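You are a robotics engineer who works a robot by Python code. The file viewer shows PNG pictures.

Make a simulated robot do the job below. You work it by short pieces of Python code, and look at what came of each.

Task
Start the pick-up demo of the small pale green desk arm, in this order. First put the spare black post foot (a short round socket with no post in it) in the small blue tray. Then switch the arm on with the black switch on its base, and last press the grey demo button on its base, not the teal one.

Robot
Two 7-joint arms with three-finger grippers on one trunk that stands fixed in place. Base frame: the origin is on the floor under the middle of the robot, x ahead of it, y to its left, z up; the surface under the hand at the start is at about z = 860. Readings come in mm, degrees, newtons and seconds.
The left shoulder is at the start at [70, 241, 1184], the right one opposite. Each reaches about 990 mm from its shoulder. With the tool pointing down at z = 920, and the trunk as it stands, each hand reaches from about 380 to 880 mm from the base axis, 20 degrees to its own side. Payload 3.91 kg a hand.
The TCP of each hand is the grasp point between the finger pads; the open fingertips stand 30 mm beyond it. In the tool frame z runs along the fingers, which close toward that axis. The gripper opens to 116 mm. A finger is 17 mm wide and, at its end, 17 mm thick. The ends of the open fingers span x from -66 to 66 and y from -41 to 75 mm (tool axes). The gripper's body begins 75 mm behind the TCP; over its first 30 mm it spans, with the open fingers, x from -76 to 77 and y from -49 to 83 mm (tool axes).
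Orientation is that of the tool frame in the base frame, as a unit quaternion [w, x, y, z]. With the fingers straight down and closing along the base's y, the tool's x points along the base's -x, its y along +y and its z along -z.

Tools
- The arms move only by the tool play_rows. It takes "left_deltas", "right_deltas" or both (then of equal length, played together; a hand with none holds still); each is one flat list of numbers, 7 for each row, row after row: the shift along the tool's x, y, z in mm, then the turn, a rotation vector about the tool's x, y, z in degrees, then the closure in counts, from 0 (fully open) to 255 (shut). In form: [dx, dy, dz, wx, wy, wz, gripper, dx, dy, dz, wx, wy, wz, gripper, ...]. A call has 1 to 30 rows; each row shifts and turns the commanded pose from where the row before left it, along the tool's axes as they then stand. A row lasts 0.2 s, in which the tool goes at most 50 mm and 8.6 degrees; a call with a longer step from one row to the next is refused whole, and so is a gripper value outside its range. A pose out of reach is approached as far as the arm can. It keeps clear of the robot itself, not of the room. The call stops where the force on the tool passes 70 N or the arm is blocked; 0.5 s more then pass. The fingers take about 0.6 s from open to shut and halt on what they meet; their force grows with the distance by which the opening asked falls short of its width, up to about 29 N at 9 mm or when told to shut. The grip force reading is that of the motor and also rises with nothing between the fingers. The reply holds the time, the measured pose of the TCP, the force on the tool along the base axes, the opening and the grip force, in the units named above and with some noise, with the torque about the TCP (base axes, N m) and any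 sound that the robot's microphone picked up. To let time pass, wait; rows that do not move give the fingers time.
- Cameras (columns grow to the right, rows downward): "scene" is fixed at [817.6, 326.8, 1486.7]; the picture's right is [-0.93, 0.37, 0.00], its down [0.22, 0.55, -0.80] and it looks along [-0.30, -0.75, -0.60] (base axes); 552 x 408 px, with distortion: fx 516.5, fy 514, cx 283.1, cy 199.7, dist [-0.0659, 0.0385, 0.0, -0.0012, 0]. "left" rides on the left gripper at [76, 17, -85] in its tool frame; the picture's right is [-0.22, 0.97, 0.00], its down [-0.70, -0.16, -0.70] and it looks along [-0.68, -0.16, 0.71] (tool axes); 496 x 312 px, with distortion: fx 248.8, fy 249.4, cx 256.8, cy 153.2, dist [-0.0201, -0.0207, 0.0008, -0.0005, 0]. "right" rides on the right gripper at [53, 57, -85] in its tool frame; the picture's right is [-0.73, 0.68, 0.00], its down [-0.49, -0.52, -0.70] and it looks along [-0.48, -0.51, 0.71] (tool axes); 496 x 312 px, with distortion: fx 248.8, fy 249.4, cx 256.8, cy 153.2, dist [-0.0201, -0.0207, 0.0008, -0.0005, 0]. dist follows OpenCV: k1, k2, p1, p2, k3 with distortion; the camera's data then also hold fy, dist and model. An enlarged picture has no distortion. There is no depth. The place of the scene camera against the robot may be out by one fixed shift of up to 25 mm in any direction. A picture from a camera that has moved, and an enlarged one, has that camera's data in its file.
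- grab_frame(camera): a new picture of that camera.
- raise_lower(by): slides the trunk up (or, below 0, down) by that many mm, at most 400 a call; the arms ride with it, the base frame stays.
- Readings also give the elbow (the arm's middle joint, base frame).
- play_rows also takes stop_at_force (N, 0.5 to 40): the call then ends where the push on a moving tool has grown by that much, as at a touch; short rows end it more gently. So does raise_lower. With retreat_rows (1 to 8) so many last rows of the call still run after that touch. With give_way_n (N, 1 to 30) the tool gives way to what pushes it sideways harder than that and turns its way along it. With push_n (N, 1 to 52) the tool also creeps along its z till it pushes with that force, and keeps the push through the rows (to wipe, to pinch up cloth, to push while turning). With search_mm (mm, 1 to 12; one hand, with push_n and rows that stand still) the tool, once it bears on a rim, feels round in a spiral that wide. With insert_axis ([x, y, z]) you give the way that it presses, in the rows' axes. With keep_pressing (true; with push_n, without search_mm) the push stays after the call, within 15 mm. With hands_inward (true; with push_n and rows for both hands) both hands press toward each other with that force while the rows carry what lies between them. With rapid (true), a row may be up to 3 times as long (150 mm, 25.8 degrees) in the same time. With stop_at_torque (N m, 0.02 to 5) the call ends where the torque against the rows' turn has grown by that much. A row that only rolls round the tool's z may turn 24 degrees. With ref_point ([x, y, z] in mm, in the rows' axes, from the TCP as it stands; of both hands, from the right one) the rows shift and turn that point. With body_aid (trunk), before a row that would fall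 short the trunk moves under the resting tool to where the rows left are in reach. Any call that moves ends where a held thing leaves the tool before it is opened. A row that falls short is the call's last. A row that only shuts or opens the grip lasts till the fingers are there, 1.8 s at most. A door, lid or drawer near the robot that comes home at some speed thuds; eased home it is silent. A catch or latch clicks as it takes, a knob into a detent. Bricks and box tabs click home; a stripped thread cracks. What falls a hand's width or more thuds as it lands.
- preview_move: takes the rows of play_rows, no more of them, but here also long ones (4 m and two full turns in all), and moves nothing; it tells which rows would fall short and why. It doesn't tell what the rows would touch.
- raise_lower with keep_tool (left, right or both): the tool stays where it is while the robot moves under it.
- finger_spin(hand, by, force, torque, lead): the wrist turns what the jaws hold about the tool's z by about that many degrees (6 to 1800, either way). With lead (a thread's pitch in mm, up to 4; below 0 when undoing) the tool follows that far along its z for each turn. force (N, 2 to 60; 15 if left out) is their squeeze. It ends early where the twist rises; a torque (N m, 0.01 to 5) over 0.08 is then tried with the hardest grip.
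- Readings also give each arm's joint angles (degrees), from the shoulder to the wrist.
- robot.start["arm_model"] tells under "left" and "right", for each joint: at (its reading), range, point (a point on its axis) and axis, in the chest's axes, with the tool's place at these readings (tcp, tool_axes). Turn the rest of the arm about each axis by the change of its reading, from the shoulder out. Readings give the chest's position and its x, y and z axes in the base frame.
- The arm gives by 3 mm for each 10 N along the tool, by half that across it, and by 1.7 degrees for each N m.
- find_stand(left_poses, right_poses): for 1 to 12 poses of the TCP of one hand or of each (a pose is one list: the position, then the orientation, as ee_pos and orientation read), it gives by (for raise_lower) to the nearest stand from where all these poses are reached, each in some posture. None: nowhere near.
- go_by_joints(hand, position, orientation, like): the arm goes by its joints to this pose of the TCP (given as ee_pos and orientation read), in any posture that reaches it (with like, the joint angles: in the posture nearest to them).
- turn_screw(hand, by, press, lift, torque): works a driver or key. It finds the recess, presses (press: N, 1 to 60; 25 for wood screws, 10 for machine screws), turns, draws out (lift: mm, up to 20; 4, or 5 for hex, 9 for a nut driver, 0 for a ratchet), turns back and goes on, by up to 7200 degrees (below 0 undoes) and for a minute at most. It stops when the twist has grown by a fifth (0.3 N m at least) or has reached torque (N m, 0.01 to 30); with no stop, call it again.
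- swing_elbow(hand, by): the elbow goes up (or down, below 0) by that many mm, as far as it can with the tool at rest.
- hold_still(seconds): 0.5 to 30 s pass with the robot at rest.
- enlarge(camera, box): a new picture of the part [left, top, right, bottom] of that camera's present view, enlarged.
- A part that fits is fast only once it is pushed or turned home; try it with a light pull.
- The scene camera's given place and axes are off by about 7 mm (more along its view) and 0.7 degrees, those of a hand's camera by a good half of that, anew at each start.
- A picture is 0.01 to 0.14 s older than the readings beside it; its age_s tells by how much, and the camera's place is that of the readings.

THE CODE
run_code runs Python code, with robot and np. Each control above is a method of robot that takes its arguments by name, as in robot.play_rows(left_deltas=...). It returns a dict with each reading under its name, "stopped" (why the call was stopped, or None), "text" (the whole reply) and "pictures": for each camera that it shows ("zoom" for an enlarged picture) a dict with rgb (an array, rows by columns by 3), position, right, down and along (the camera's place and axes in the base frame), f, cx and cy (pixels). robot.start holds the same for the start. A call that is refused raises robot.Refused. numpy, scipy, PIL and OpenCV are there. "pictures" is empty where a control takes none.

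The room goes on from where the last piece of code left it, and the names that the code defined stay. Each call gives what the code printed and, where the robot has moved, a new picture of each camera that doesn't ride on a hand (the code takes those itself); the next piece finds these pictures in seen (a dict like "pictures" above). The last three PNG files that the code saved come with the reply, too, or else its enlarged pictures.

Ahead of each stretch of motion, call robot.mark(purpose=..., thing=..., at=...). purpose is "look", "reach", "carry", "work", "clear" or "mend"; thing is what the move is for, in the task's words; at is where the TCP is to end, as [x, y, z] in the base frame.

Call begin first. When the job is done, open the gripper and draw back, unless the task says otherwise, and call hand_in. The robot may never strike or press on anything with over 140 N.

Request:
begin()

```text
The code runs in /workdir/runs/start0.
t: 0.0
left_ee_pos: [514.5, -9.3, 1157.6]
left_orientation: [0.001, 0.0, 1.0, 0.0]
left_ft_force: [-1.3, 0.4, -0.7]
left_ft_torque: [0.0, 0.01, -0.01]
left_opening: 115.6
left_gripper_force: 0.1
left_joint angles: [162.4, -4.1, 32.0, 99.1, 14.4, -75.1, 55.7]
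left_elbow: [206.9, 196.7, 1527.1]
right_ee_pos: [552.3, -449.2, 1084.5]
right_orientation: [0.0, -0.001, 1.0, 0.001]
right_ft_force: [0.1, 0.5, -0.2]
right_ft_torque: [0.0, 0.02, -0.02]
right_opening: 115.8
right_gripper_force: 0.1
right_joint angles: [130.0, 72.8, 60.5, 100.7, 61.9, 119.2, 165.2]
right_elbow: [183.6, -583.6, 1261.1]
trunk travel left (down, up): [-721.0, 119.0]
chest position: [4.4, -1.2, 1183.2]
chest axes: [[1.0, 0.0, -0.0033], [0.0, 1.0, 0.0021], [0.0033, -0.0021, 1.0]]
at 0 s; pictures: scene
```

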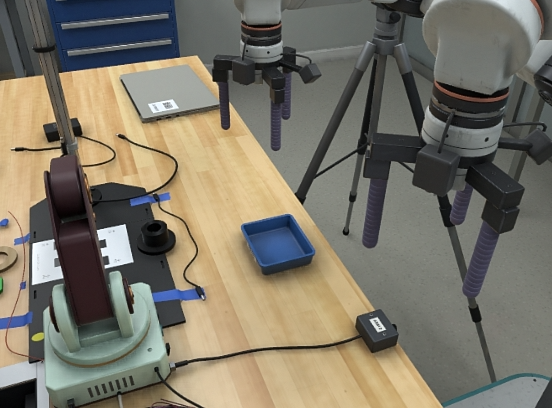

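```python
from PIL import Image
import cv2
print(robot.start.keys())
print(robot.start['arm_model'])
def save(p,name,s=2):
    im=Image.fromarray(p['rgb']); im=im.resize((im.width*s,im.height*s),Image.LANCZOS); im.save(name)
P={}
for c in ['scene','left','right']:
    r=robot.grab_frame(camera=c)
    p=r['pictures'][c]; P[c]=p
    print({k:v for k,v in p.items() if k!='rgb'})
    save(p,c+'0.png')
```

```text
dict_keys(['stopped', 'text', 't', 'left_ee_pos', 'left_orientation', 'left_ft_force', 'left_ft_torque', 'left_opening', 'left_gripper_force', 'left_joint angles', 'left_elbow', 'right_ee_pos', 'right_orientation', 'right_ft_force', 'right_ft_torque', 'right_opening', 'right_gripper_force', 'right_joint angles', 'right_elbow', 'trunk travel left (down, up)', 'chest position', 'chest axes', 'pictures', 'arm_model'])
{'left': {'at': [162.41, -4.08, 32.02, 99.12, 14.44, -75.15, 55.75], 'range': [[-66.0, 170.0], [-23.0, 147.0], [-147.0, 147.0], [2.0, 144.0], [-164.0, 164.0], [-164.0, 164.0], [-172.0, 172.0]], 'point': [[66.0, 167.5, 0.2], [66.0, 243.4, 0.1], [99.2, 235.8, 105.8], [202.4, 200.6, 343.0], [308.5, 131.8, 317.8], [504.8, -3.9, 202.3], [505.1, -4.1, 147.3]], 'axis': [[0.0, -1.0, 0.0021], [-0.9542, 0.0006, 0.2991], [-0.2983, 0.0691, -0.952], [0.524, 0.8455, -0.1028], [-0.7404, 0.5119, 0.4356], [-0.7189, -0.4858, 0.4972], [-0.0066, 0.0036, 1.0]], 'slides': [False, False, False, False, False, False, False], 'tcp': [506.3, -4.7, -22.7], 'tool_axes': [[-1.0, -0.0003, -0.0066], [-0.0003, 1.0, -0.0036], [0.0066, -0.0036, -1.0]]}, 'right': {'at': [129.96, 72.81, 60.47, 100.68, 61.95, 119.25, 165.16], 'range': [[-66.0, 170.0], [-23.0, 147.0], [-147.0, 147.0], [2.0, 144.0], [-164.0, 164.0], [-164.0, 164.0], [-172.0, 172.0]], 'point': [[66.0, -162.6, 0.9], [66.0, -238.5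, 1.1], [91.1, -344.6, 22.5], [180.6, -583.6, 77.5], [305.2, -558.9, 99.6], [542.5, -445.0, 131.5], [542.8, -445.1, 76.5]], 'axis': [[0.0, -1.0, 0.0021], [0.6448, -0.0016, -0.7644], [0.2259, -0.9549, 0.1925], [-0.201, 0.1477, 0.9684], [0.8948, 0.4299, 0.1202], [0.2249, 0.8355, -0.5013], [0.0059, -0.0029, -1.0]], 'slides': [False, False, False, False, False, False, False], 'tcp': [543.8, -445.6, -93.5], 'tool_axes': [[-1.0, 0.0001, -0.0059], [0.0001, 1.0, -0.0029], [0.0059, -0.0029, -1.0]]}}
{'position': array([ 817.6,  326.8, 1486.7]), 'right': array([-0.9292,  0.3696,  0.    ]), 'down': array([ 0.22  ,  0.5529, -0.8037]), 'along': array([-0.297 , -0.7467, -0.5951]), 'f': 516.5, 'cx': 283.1, 'cy': 199.7, 'fy': 514.0, 'dist': array([-0.0659,  0.0385,  0.    , -0.0012,  0.    ]), 'model': 'radial', 'age_s': 0.044}
{'position': array([ 439.1,    8.1, 1241.9]), 'right': array([ 2.231e-01,  9.748e-01, -4.000e-04]), 'down': array([ 0.6969, -0.1592,  0.6992]), 'along': array([ 0.6816, -0.1563, -0.7149]), 'f': 248.8, 'cx': 256.8, 'cy': 153.2, 'fy': 249.4, 'dist': array([-0.0201, -0.0207,  0.0008, -0.0005,  0.    ]), 'model': 'radial', 'age_s': 0.04}
{'position': array([ 497.1, -393.3, 1170.3]), 'right': array([0.7326, 0.6806, 0.0009]), 'down': array([ 0.4869, -0.5251,  0.6981]), 'along': array([ 0.4756, -0.5109, -0.7161]), 'f': 248.8, 'cx': 256.8, 'cy': 153.2, 'fy': 249.4, 'dist': array([-0.0201, -0.0207,  0.0008, -0.0005,  0.    ]), 'model': 'radial', 'age_s': 0.031}
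at 0 s; pictures: scene0.png, left0.png, right0.png
```

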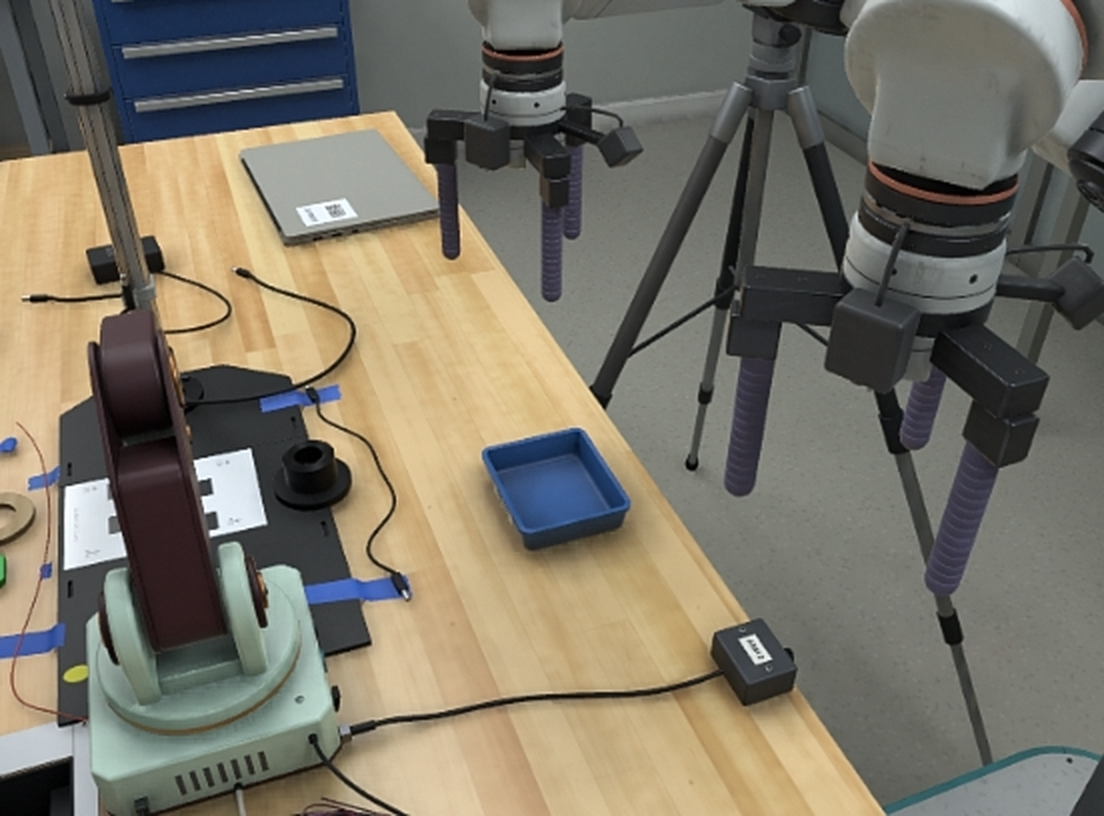

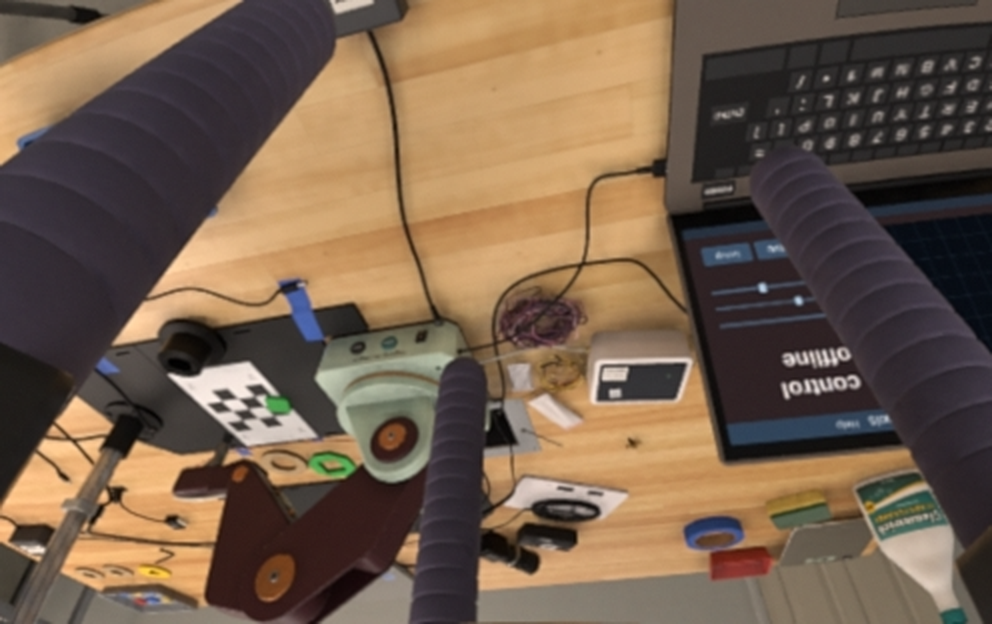

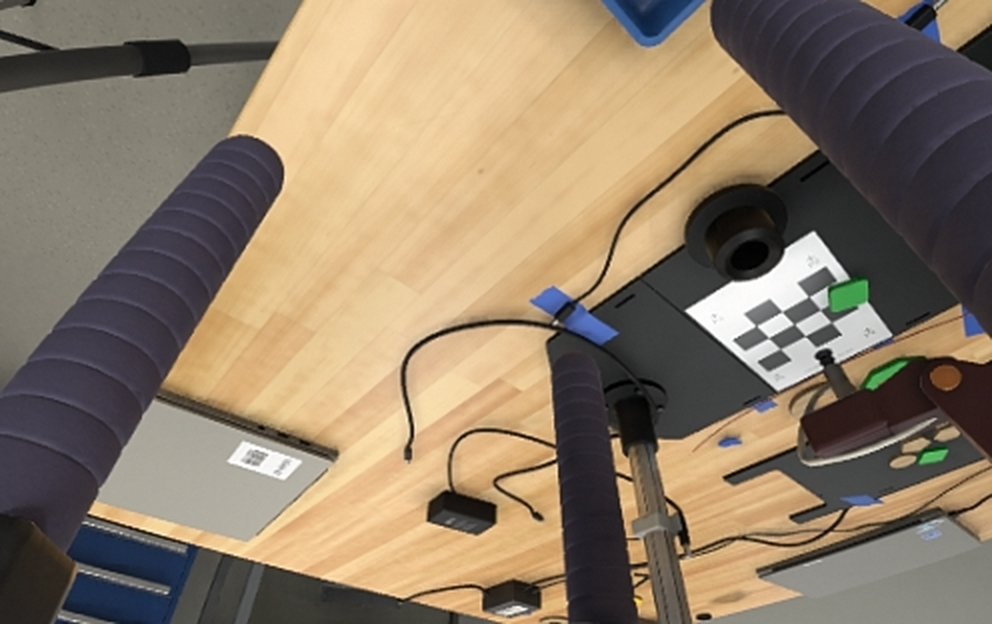

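```python
Z={}
def zoom(c,box,name):
    r=robot.enlarge(camera=c,box=box); p=r['pictures']['zoom']; Z[name]=p
    Image.fromarray(p['rgb']).save(name+'.png'); print(name,p['rgb'].shape,{k:v for k,v in p.items() if k!='rgb'}); return p
zoom('left',[150,140,250,215],'zl_base')
zoom('scene',[100,290,220,400],'zs_base')
zoom('scene',[115,200,205,270],'zs_foot')
```

```text
zl_base (312, 496, 3) {'position': array([ 439.1,    8.1, 1241.9]), 'right': array([ 2.231e-01,  9.748e-01, -4.000e-04]), 'down': array([ 0.6969, -0.1592,  0.6992]), 'along': array([ 0.6816, -0.1563, -0.7149]), 'f': 1031.6, 'cx': 484.8, 'cy': 54.7, 'age_s': 0.04}
zs_base (411, 552, 3) {'position': array([ 817.6,  326.8, 1486.7]), 'right': array([-0.9292,  0.3696,  0.    ]), 'down': array([ 0.22  ,  0.5529, -0.8037]), 'along': array([-0.297 , -0.7467, -0.5951]), 'f': 1872.1, 'cx': 727.1, 'cy': -329.8, 'age_s': 0.044}
zs_foot (411, 552, 3) {'position': array([ 817.6,  326.8, 1486.7]), 'right': array([-0.9292,  0.3696,  0.    ]), 'down': array([ 0.22  ,  0.5529, -0.8037]), 'along': array([-0.297 , -0.7467, -0.5951]), 'f': 2998.1, 'cx': 993.8, 'cy': -2.0, 'age_s': 0.044}
at 0 s; pictures: zl_base.png, zs_base.png, zs_foot.png
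```

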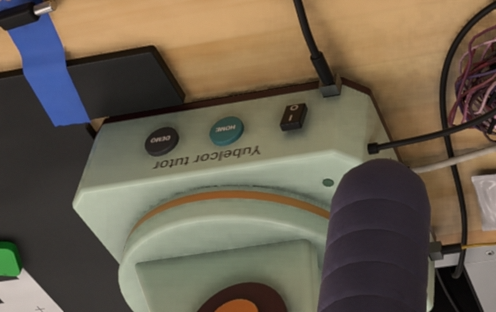

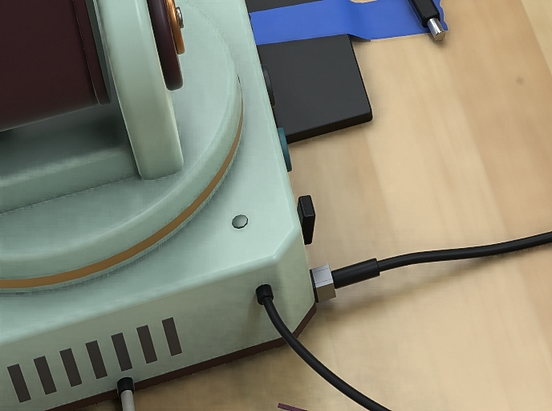

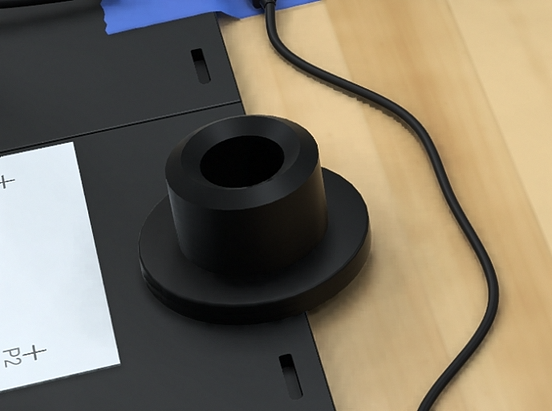

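```python
def zoom(c,box,name,s=2):
    r=robot.enlarge(camera=c,box=box); p=r['pictures']['zoom']; Z[name]=p
    save(p,name+'.png',s); print(name,p['rgb'].shape,p['f'],p['cx'],p['cy']); return p
zoom('left',[168,152,228,190],'zl_ctl')
zoom('right',[330,82,410,147],'zr_foot')
zoom('left',[65,150,135,200],'zl_foot')
```

```text
zl_ctl (312, 496, 3) 2040.6 731.2 9.8
zr_foot (312, 496, 3) 1173.0 -292.1 340.7
zl_foot (312, 496, 3) 1519.4 1219.9 20.8
at 0 s; pictures: zl_ctl.png, zr_foot.png, zl_foot.png
```

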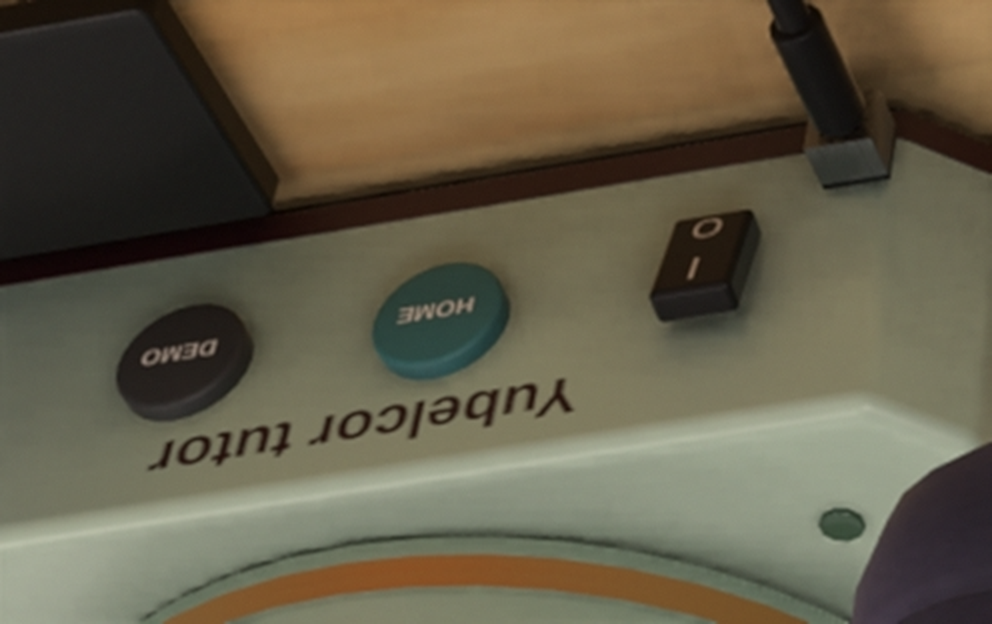

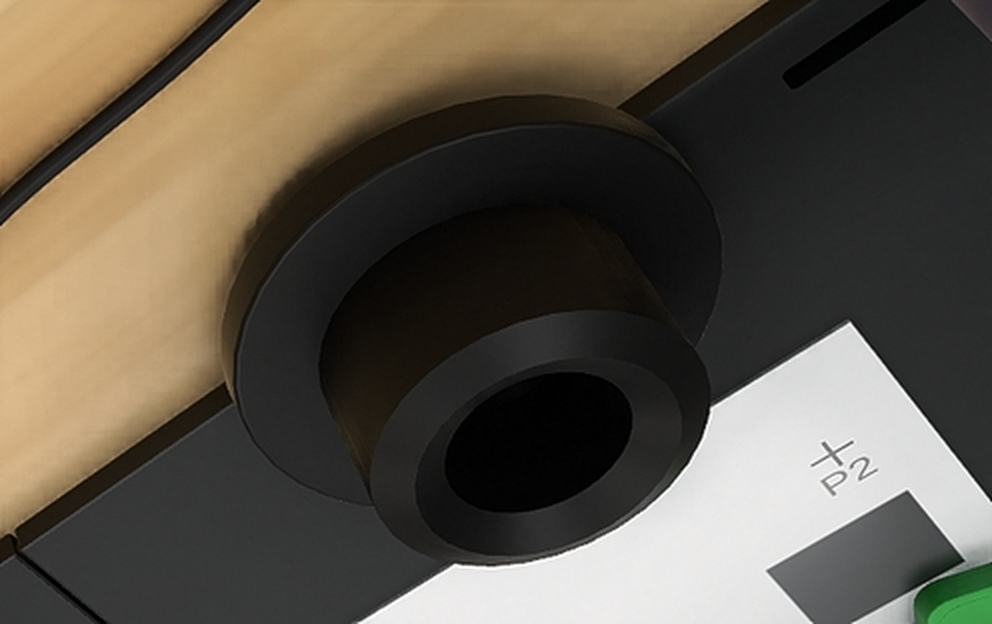

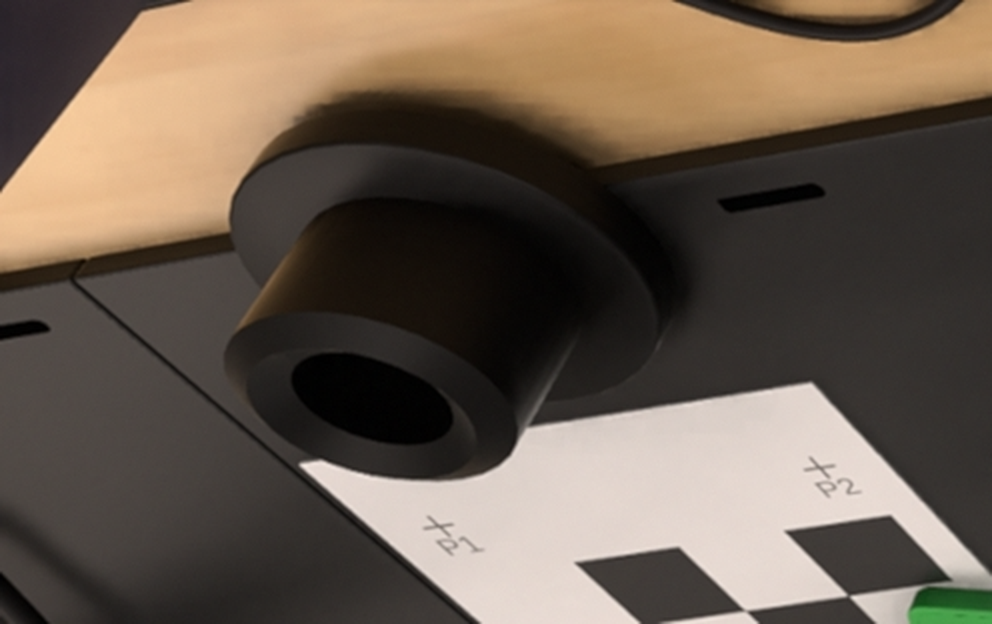

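```python
np.set_printoptions(precision=1,suppress=True)
def ray(p,u,v,s=1):
    u=u/s; v=v/s
    if 'dist' in p:
        K=np.array([[p['f'],0,p['cx']],[0,p['fy'],p['cy']],[0,0,1]])
        x,y=cv2.undistortPoints(np.array([[[u,v]]],float),K,np.array(p['dist']))[0,0]
    else:
        x=(u-p['cx'])/p['f']; y=(v-p['cy'])/p['f']
    d=p['right']*x+p['down']*y+p['along']
    return np.array(p['position'],float),d/np.linalg.norm(d)
def tri(*rs):
    A=np.zeros((3,3));b=np.zeros(3)
    for o,d in rs:
        M=np.eye(3)-np.outer(d,d);A+=M;b+=M@o
    X=np.linalg.solve(A,b)
    return X,np.array([np.linalg.norm(np.cross(X-o,d)) for o,d in rs])
def onz(r,z):
    o,d=r; return o+d*(z-o[2])/d[2]
def proj(p,X,s=1):
    X=np.atleast_2d(X)-p['position']
    x=X@p['right']/(X@p['along']); y=X@p['down']/(X@p['along'])
    if 'dist' in p:
        k1,k2,p1,p2,k3=p['dist']; r2=x*x+y*y; k=1+k1*r2+k2*r2*r2+k3*r2**3
        x,y=x*k+2*p1*x*y+p2*(r2+2*x*x), y*k+p1*(r2+2*y*y)+2*p2*x*y
    return np.c_[x*p['f']+p['cx'],y*p.get('fy',p['f'])+p['cy']]*s
pts={
'foot top':[ray(Z['zl_foot'],360,398,2),ray(Z['zr_foot'],548,457,2),ray(Z['zs_foot'],241,155)],
'paper corner':[ray(Z['zl_foot'],812,382,2),ray(Z['zr_foot'],849,321,2),ray(Z['zs_foot'],120,363)],
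'P2':[ray(Z['zl_foot'],819,468,2),ray(Z['zr_foot'],832,453,2),ray(Z['zs_foot'],34,352)],
'seam':[ray(Z['zl_foot'],76,279,2),ray(Z['zr_foot'],18,553,2),ray(Z['zs_foot'],241,102)],
}
for k,v in pts.items():
    print(k,tri(*v),tri(*v[:2]),tri(v[0],v[2]),tri(v[1],v[2]))
print('led',tri(ray(Z['zl_ctl'],842,524,2),ray(Z['zs_base'],240,221)))
print('cable',tri(ray(Z['zl_base'],371,149),ray(Z['zs_base'],264,291)))
```

```text
foot top (array([ 768.6, -439.1,  896.2]), array([8. , 1.9, 9.1])) (array([ 762.1, -438. ,  906.3]), array([0.7, 0.7])) (array([ 768.3, -440.2,  894.5]), array([8.5, 8.5])) (array([ 771.1, -437.5,  890.8]), array([4.7, 4.7]))
paper corner (array([ 818.3, -398.9,  858.8]), array([8.3, 0.1, 8.2])) (array([ 811.5, -398.7,  868.5]), array([2.3, 2.3])) (array([ 818.4, -399.2,  858.5]), array([8.2, 8.2])) (array([ 820.1, -397. ,  853.1]), array([3.4, 3.4]))
P2 (array([ 842. , -412.7,  859.6]), array([8.2, 0.2, 8.3])) (array([ 835. , -412.3,  869.1]), array([2.3, 2.3])) (array([ 842. , -412.9,  859.4]), array([8.2, 8.2])) (array([ 843.9, -411. ,  854.1]), array([3.6, 3.6]))
seam (array([ 761.2, -519.4,  856.3]), array([8.2, 1.8, 9.8])) (array([ 756.7, -517.8,  866.2]), array([2., 2.])) (array([ 760. , -514.5,  858.9]), array([8.9, 8.9])) (array([ 762.7, -520. ,  849.2]), array([5.2, 5.2]))
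led (array([ 825.7, -157.9,  905.2]), array([7.1, 7.1]))
cable (array([ 823.3, -135.6,  889.4]), array([6.9, 6.9]))
at 0 s; pictures: none, as the robot has not moved
```

```python
zoom('scene',[195,30,335,160],'zs_rg')
zoom('scene',[345,110,552,310],'zs_lg')
zoom('scene',[230,205,330,280],'zs_tray')
```

```text
zs_rg (411, 552, 3) 1607.5 332.5 535.0
zs_lg (411, 552, 3) 1036.0 -30.8 184.0
zs_tray (411, 552, 3) 2807.2 292.7 -29.0
at 0 s; pictures: zs_rg.png, zs_lg.png, zs_tray.png
```

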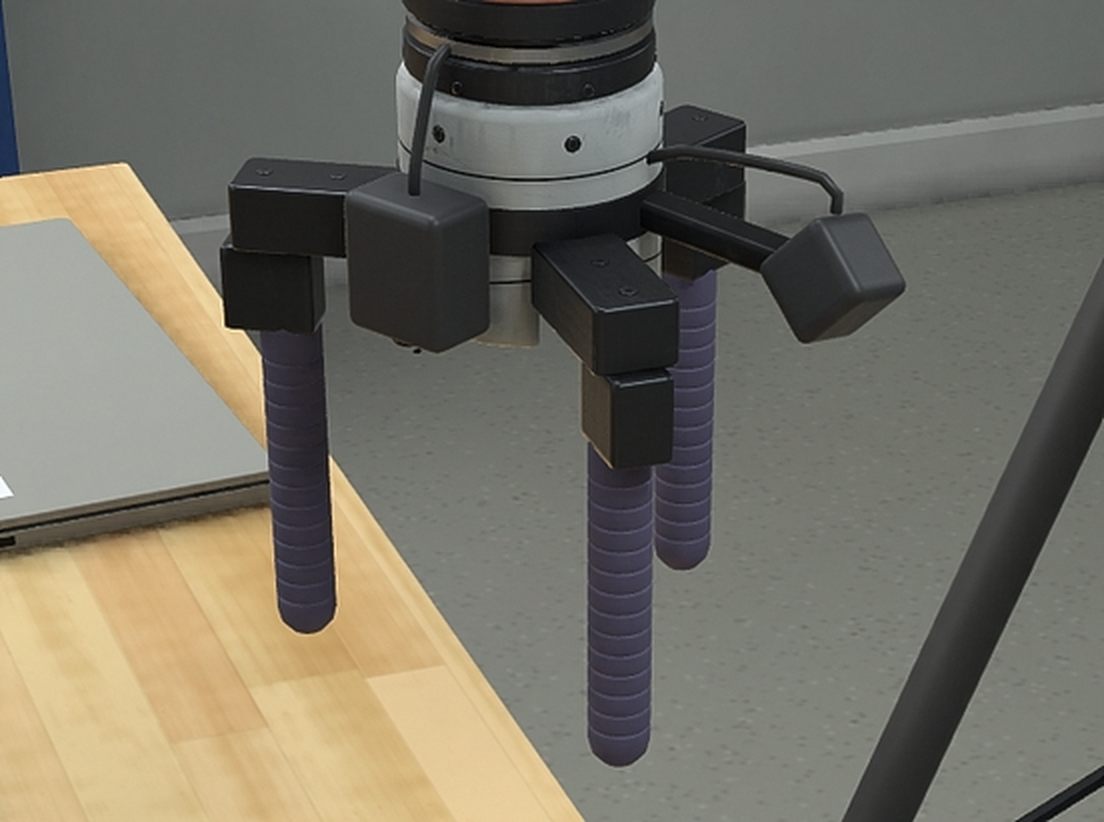

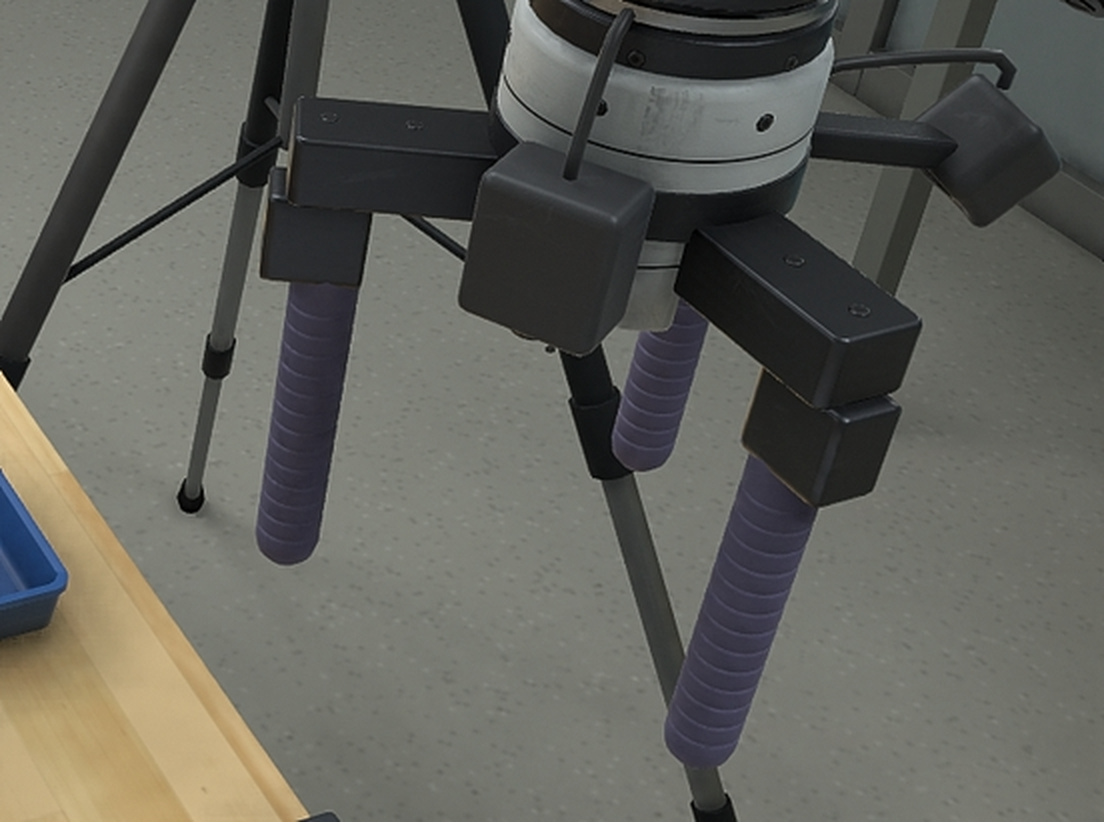

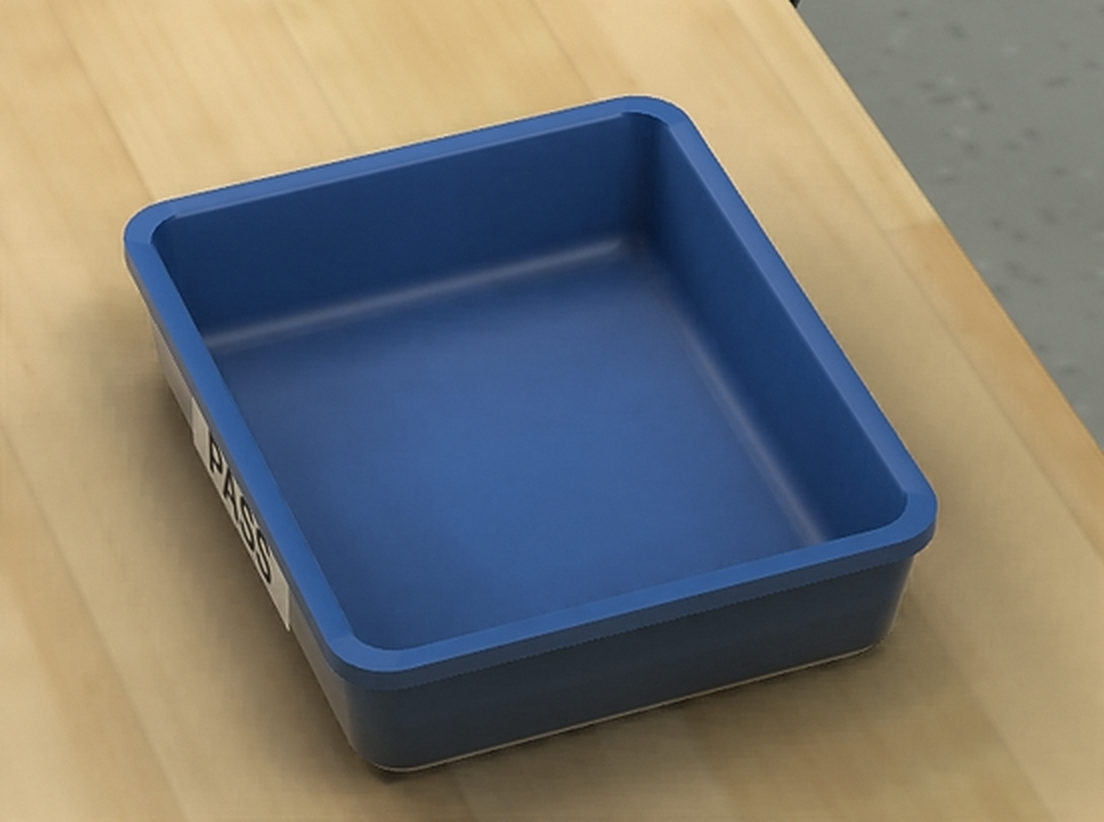

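```python
from scipy.spatial.transform import Rotation as Rot
def Rq(q): return Rot.from_quat([q[1],q[2],q[3],q[0]]).as_matrix()
def qR(R):
    q=Rot.from_matrix(R).as_quat(); return [q[3],q[0],q[1],q[2]]
S0=robot.start
def fingers(S,h,z=21.5,op=None):
    r=(S[h+'_opening'] if op is None else op)/2+8.5
    L=np.array([[-r*.866,-r/2,z],[0,r,z],[r*.866,-r/2,z]])
    return L@Rq(S[h+'_orientation']).T+np.array(S[h+'_ee_pos'])
print(proj(Z['zs_rg'],fingers(S0,'right'),2)); print(proj(Z['zs_lg'],fingers(S0,'left'),2))
def draw_fingers(p,S,h,name,s=2):
    im=cv2.resize(p['rgb'],None,fx=s,fy=s,interpolation=cv2.INTER_CUBIC)
    for z in [21.5,0,-20,-40]:
      for F in fingers(S,h,z):
        d=F-p['position']; n=np.linalg.norm(d); d/=n
        a=np.cross(d,[0,0.3,1]); a/=np.linalg.norm(a); b=np.cross(d,a)
        t=np.linspace(0,2*np.pi,60)[:,None]; rr=8.5/np.sqrt(1-(8.5/n)**2)
        uv=proj(p,F+rr*(np.cos(t)*a+np.sin(t)*b),s)
        cv2.polylines(im,[np.round(uv*16).astype(np.int32)],True,(0,255,0),1,cv2.LINE_AA,4)
    Image.fromarray(im).save(name)
draw_fingers(P['left'],S0,'left','fl.png'); draw_fingers(P['right'],S0,'right','fr.png')
zoom('scene',[0,180,220,345],'zs_mat')
```

```text
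[[293.8 536.1]
 [606.7 658. ]
 [667.6 469.5]]
[[279.6 455.3]
 [692.  641.2]
 [633.7 362.4]]
zs_mat (411, 552, 3) 1256.2 703.2 48.8
at 0 s; pictures: fl.png, fr.png, zs_mat.png
```

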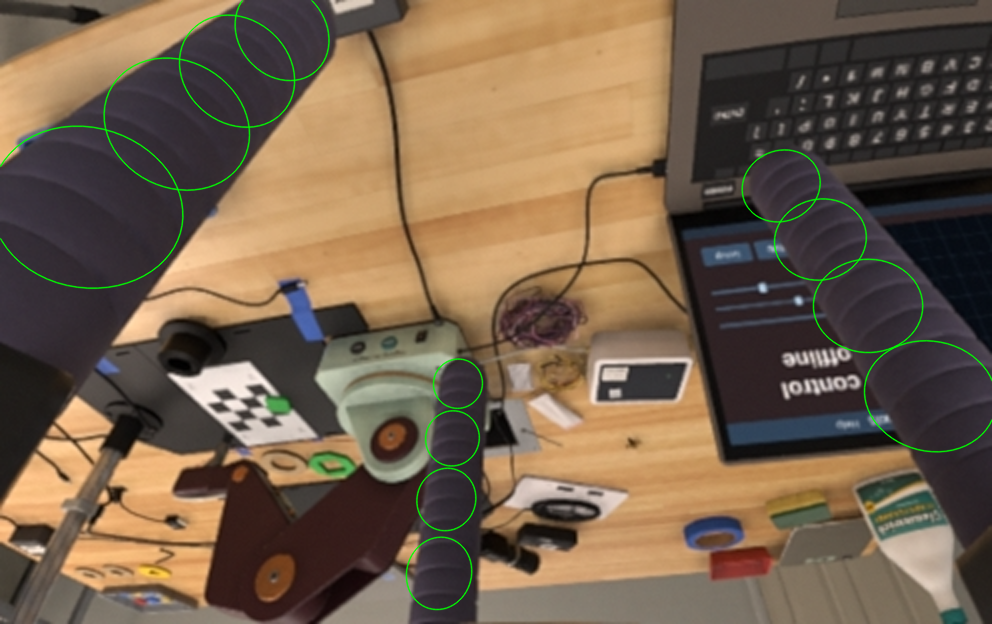

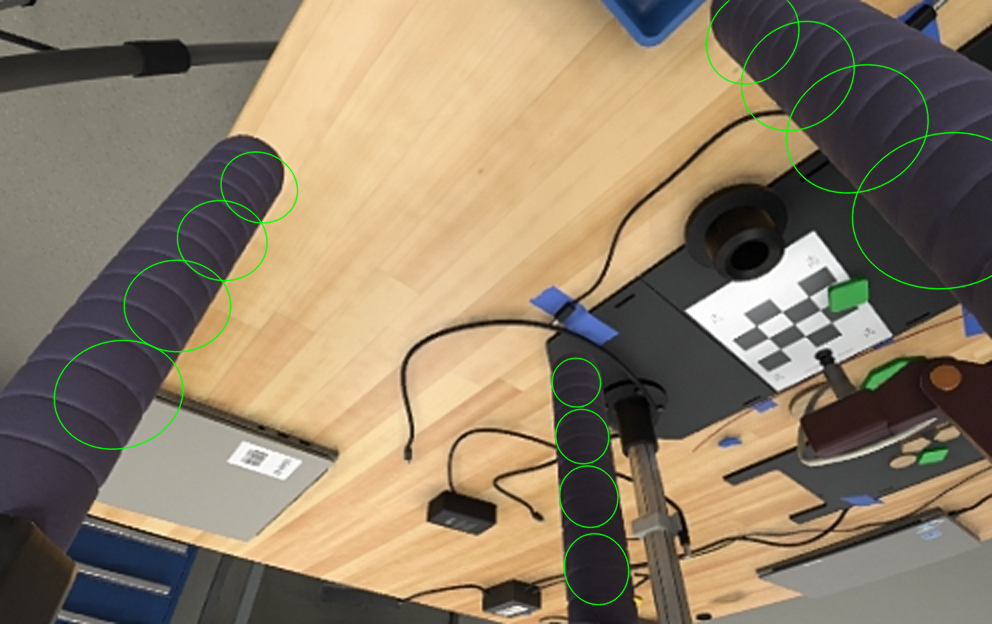

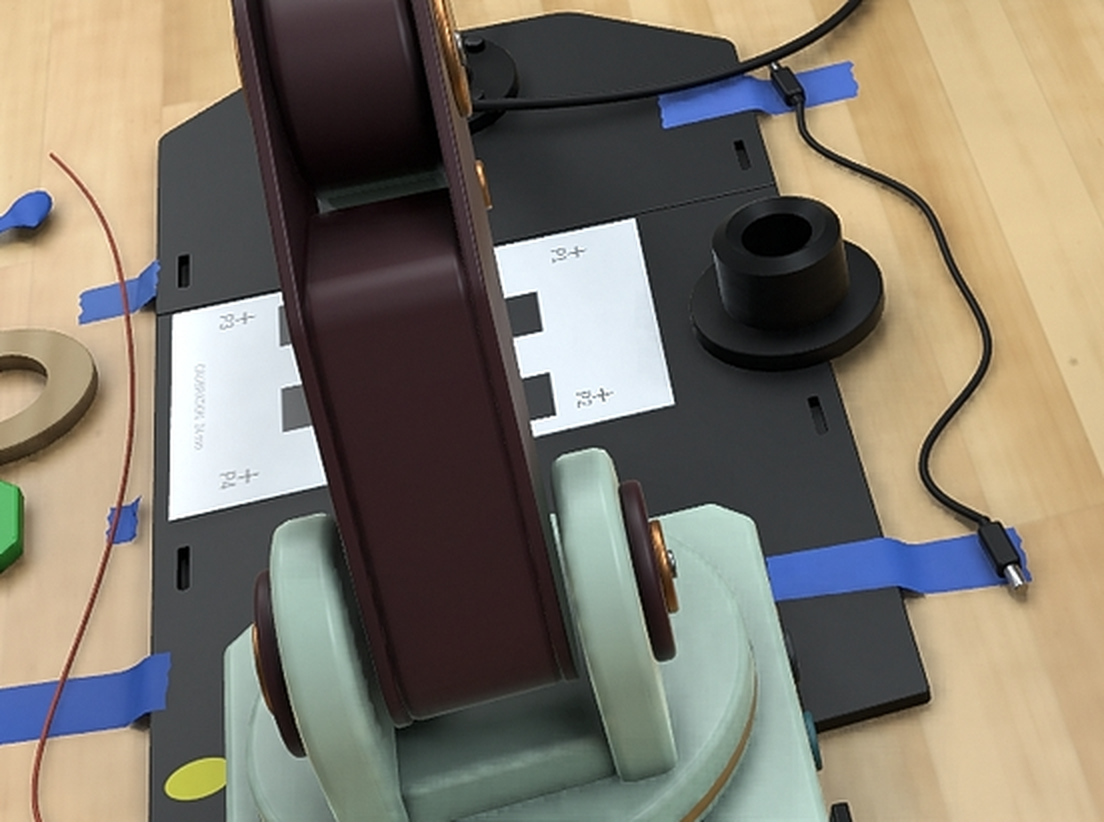

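```python
zoom('left',[75,130,235,230],'zl_mat')
zoom('right',[255,70,480,212],'zr_mat')
zoom('right',[285,0,365,50],'zr_tray')
```

```text
zl_mat (312, 496, 3) 753.4 562.0 73.3
zr_mat (312, 496, 3) 525.2 3.6 183.3
zr_tray (312, 496, 3) 1471.4 -162.9 923.7
at 0 s; pictures: zl_mat.png, zr_mat.png, zr_tray.png
```

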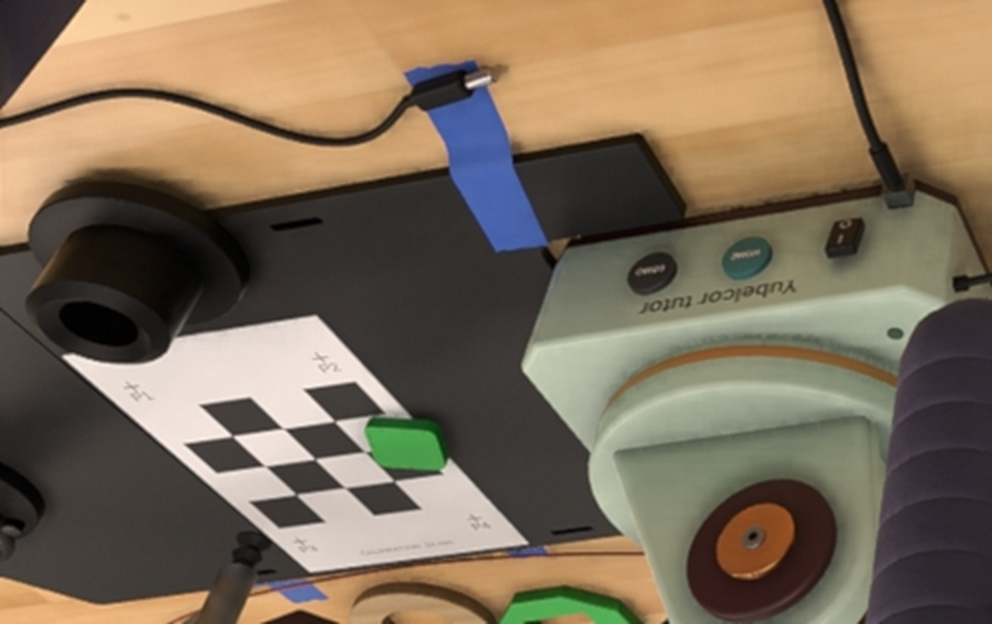

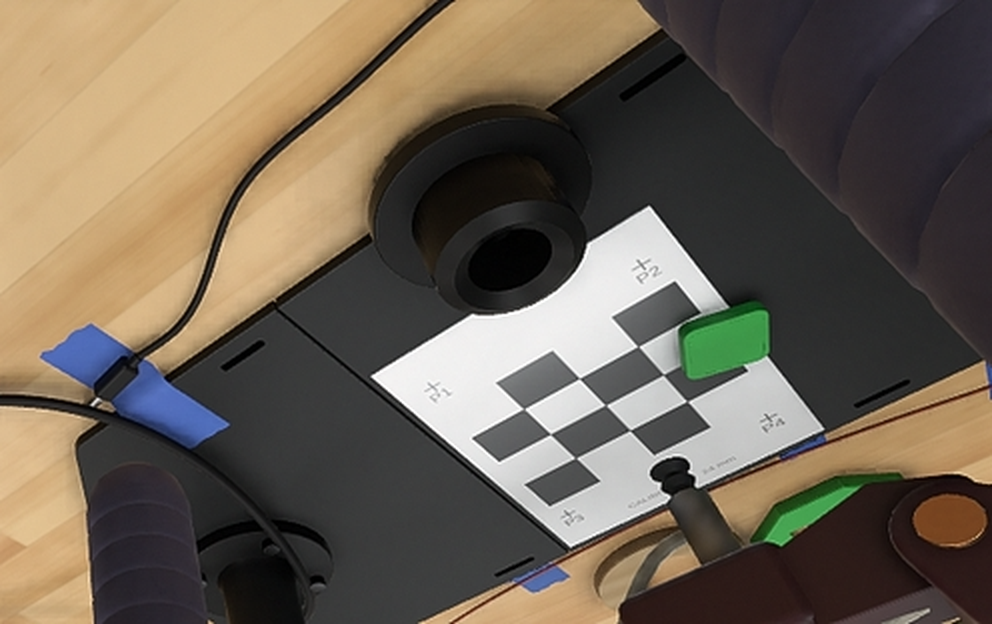

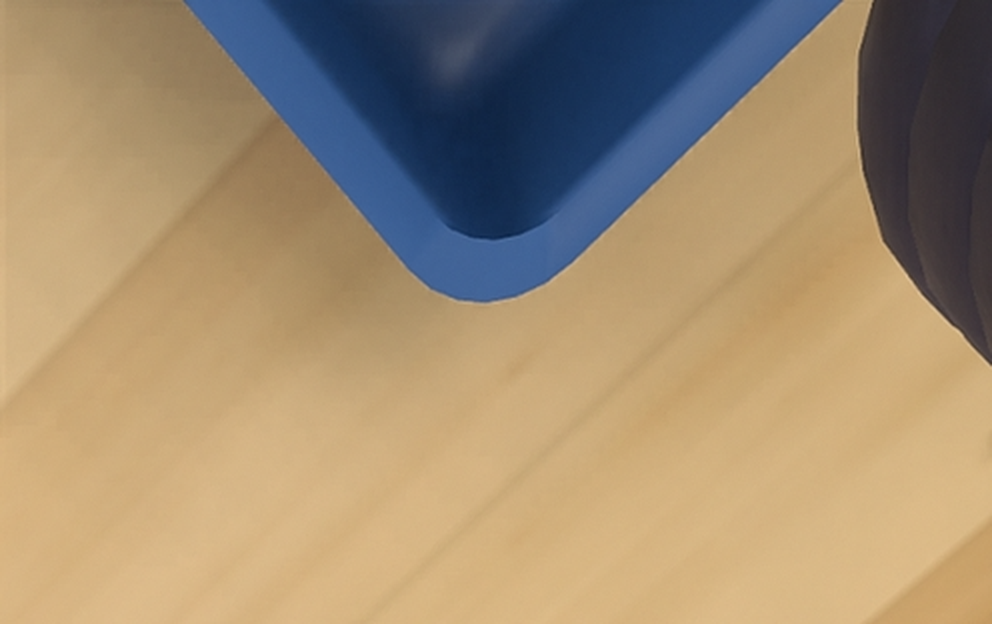

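```python
from scipy.optimize import least_squares
from scipy import ndimage as ndi
def cam_of(name): return {'l':'left','r':'right','s':'scene'}[name[1]]
def camR(p):
    M=np.c_[p['right'],p['down'],p['along']]; u,s,vt=np.linalg.svd(M); return u@vt
def corr(p,c):
    R=camR(p); R2=R@Rot.from_rotvec(np.radians(c[3:])).as_matrix()
    q=dict(p); q['position']=p['position']+R@c[:3]; q['right'],q['down'],q['along']=R2.T; return q
def rays(p,uv):
    uv=np.asarray(uv,float)
    if 'dist' in p:
        K=np.array([[p['f'],0,p['cx']],[0,p['fy'],p['cy']],[0,0,1]])
        xy=cv2.undistortPoints(uv[:,None,:],K,np.array(p['dist']))[:,0]
    else: xy=(uv-[p['cx'],p['cy']])/p['f']
    d=xy[:,:1]*p['right']+xy[:,1:]*p['down']+p['along']
    return d/np.linalg.norm(d,axis=1)[:,None]
def fdist(p,uv,S,h,ztip=21.5,dop=0):
    R=Rq(S[h+'_orientation']); o=R.T@(p['position']-np.array(S[h+'_ee_pos'])); d=rays(p,uv)@R
    r=(S[h+'_opening']+dop)/2+8.5; out=[];zs=[]
    for F in [[-r*.866,-r/2],[0,r],[r*.866,-r/2]]:
        F=np.array(F); t=((F-o[:2])*d[:,:2]).sum(1)/(d[:,:2]**2).sum(1)
        z=np.clip(o[2]+t*d[:,2],-75,ztip); C=np.c_[np.tile(F,(len(z),1)),z]
        out.append(np.linalg.norm(np.cross(C-o,d),axis=1)); zs.append(z)
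    out=np.array(out);zs=np.array(zs);i=out.argmin(0);j=np.arange(len(i))
    return out[i,j],zs[i,j],i
def fedges(p,S,h):
    im=p['rgb'].astype(float); Rr,G,B=im[...,0],im[...,1],im[...,2]
    sm=ndi.gaussian_filter(im,(1,1,0))
    purple=(sm[...,2]-sm[...,1]>2)&(sm[...,0]-sm[...,1]>1)&(sm[...,0]<110)
    wood=(Rr>150)&(Rr-B>40)
    g=ndi.gaussian_filter(Rr,0.8); e=cv2.Canny(g.astype(np.uint8),100,200,L2gradient=True)>0
    e&=ndi.binary_dilation(purple,iterations=6)&ndi.binary_dilation(wood,iterations=2)
    v,u=np.nonzero(e); gy,gx=np.gradient(g); m=np.hypot(gx,gy); n=np.c_[gx[v,u],gy[v,u]]/m[v,u][:,None]
    a=ndi.map_coordinates(m,[v-n[:,1],u-n[:,0]],order=2,mode='nearest');c=ndi.map_coordinates(m,[v+n[:,1],u+n[:,0]],order=2,mode='nearest');b=m[v,u]
    off=np.clip(0.5*(a-c)/(a-2*b+c-1e-9),-1,1); uv=np.c_[u,v]+n*off[:,None]+0.5
    D,z,i=fdist(p,uv,S,h); k=(abs(D-8.5)<5.5)&(z>-50)
    return uv[k]
E={h:fedges(P[h],S0,h) for h in ['left','right']}
print({h:len(E[h]) for h in E})
LM={ # name:(on mat?, [(pic,u,v,s)])
'foot':(0,[('zl_foot',360,398,2),('zr_foot',548,457,2),('zs_foot',241,155,1)]),
'pc2':(1,[('zl_foot',812,382,2),('zr_foot',849,321,2),('zs_foot',120,363,1)]),
'P2':(1,[('zl_foot',819,468,2),('zr_foot',832,453,2),('zs_foot',34,352,1)]),
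'seam':(1,[('zl_foot',76,279,2),('zr_foot',18,553,2),('zs_foot',241,102,1)]),
'P1':(1,[('zl_mat',132,387,2),('zr_mat',432,386,2),('zs_mat',576,252,2)]),
'P3':(1,[('zl_mat',300,542,2),('zr_mat',568,513,2),('zs_mat',245,318,2)]),
'P4':(1,[('zl_mat',475,518,2),('zr_mat',768,418,2),('zs_mat',247,476,2)]),
'pc4':(1,[('zl_mat',528,543,2),('zr_mat',824,430,2),('zs_mat',169,521,2)]),
'pc3':(1,[('zl_mat',308,572,2),('zr_mat',570,547,2),('zs_mat',172,314,2)]),
'pc1':(1,[('zl_mat',62,355,2),('zr_mat',371,376,2),('zs_mat',635,218,2)]),
'slot1':(1,[('zl_mat',297,223,2),('zr_mat',653,77,2),('zs_mat',818,414,2)]),
'slot2':(1,[('zr_mat',242,355,2),('zs_mat',741,154,2)]),
'slot3':(1,[('zl_mat',572,531,2),('zr_mat',882,393,2),('zs_mat',183,568,2)]),
'slot4':(1,[('zr_mat',517,566,2),('zs_mat',184,271,2)]),
'matc':(1,[('zl_mat',636,141,2),('zs_mat',929,692,2)]),
'tape':(0,[('zr_mat',93,324,2),('zs_mat',858,95,2)]),
'tape2':(0,[('zl_mat',404,73,2),('zs_mat',1015,527,2)]),
'led':(0,[('zl_ctl',842,524,2),('zs_base',240,221,1)]),
}
FT=[('zs_rg','right',S0,[(307,604),(619,736),(683,543)]),('zs_lg','left',S0,[(287.5,534),(701,733),(642,443)])]
EDG=[(P[h],S0,h,E[h]) for h in E]
def solve():
    names=list(LM)
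    X0=np.array([tri(*[ray(Z[a],u,v,s) for a,u,v,s in LM[n][1]])[0] for n in names])
    def unpack(x): return {'scene':x[:6],'left':x[6:12],'right':x[12:18]},x[18:22],x[22:].reshape(-1,3)
    def res(x,parts=False):
        C,(zm,r0,tap,zt),X=unpack(x); A=[];B=[];F=[];G=[]
        pr=np.r_[C['scene'][:3]/18,C['scene'][3:]/.5,C['left'][:3]/2.5,C['left'][3:]/.3,C['right'][:3]/2.5,C['right'][3:]/.3,(r0-8.5)/.3,tap/.01,(zt-21.5)/1]
        cz={}
        for n,Xi in zip(names,X):
            for a,u,v,s in LM[n][1]:
                if a not in cz: cz[a]=corr(Z[a],C[cam_of(a)])
                A+=list((proj(cz[a],Xi,s)[0]-[u,v])/s/Z[a]['f']/0.0012)
            if LM[n][0]: G.append((Xi[2]-zm)/0.4)
        for a,h,S,uv in FT:
            B+=list(((proj(corr(Z[a],C['scene']),fingers(S,h,zt),2)-uv)/2/Z[a]['f']/0.0012).ravel())
        for p,S,h,e in EDG:
            D,z,i=fdist(corr(p,C[h]),e,S,h,zt); F+=list((D-(r0+tap*(zt-z)))/0.8)
        if parts: return pr,A,B,F,G
        return np.r_[pr,A,B,F,G]
    o=least_squares(res,np.r_[np.zeros(18),865,8.5,0,21.5,X0.ravel()],loss='soft_l1',f_scale=1.5,x_scale='jac')
    C,ex,X=unpack(o.x)
    print([round(float(np.sqrt(np.mean(np.square(a)))),2) for a in res(o.x,True)])
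    for k in C: print(k,np.round(C[k],2).tolist())
    print(np.round(ex,3).tolist())
    for n,Xi in zip(names,X): print(n,Xi)
    return C,dict(zip(names,X)),ex
C,XL,ex=solve()
draw_fingers(corr(P['left'],C['left']),S0,'left','fl.png'); draw_fingers(corr(P['right'],C['right']),S0,'right','fr.png')
```

```text
{'left': 504, 'right': 638}
[0.81, 0.54, 0.33, 0.53, 0.35]
scene [-2.45, -16.04, 3.01, 0.35, 0.04, -0.81]
left [-2.1, 2.04, -0.95, 0.2, 0.04, 0.22]
right [1.0, 3.06, 4.8, 0.1, -0.08, 0.39]
[867.671, 8.419, 0.001, 21.769]
foot [ 764.2 -441.6  906.4]
pc2 [ 813.3 -402.6  867.7]
P2 [ 837.1 -416.4  867.8]
seam [ 756.2 -519.6  867.4]
P1 [ 836.6 -502.8  867.7]
P3 [ 957.3 -506.   867.8]
P4 [ 958.2 -417.4  867.8]
pc4 [ 983.5 -404.2  867.8]
pc3 [ 982.7 -518.2  867.9]
pc1 [ 812.6 -516.2  867.8]
slot1 [ 765.5 -379.5  867.5]
slot2 [ 765.5 -544.1  867.6]
slot3 [ 978.4 -379.7  867.5]
slot4 [ 978.6 -543.2  867.7]
matc [ 755.4 -239.6  867.5]
tape [ 712.8 -574.9  863. ]
tape2 [ 712.1 -304.9  862.3]
led [ 818.1 -161.6  917. ]
at 0 s; pictures: fl.png, fr.png
```

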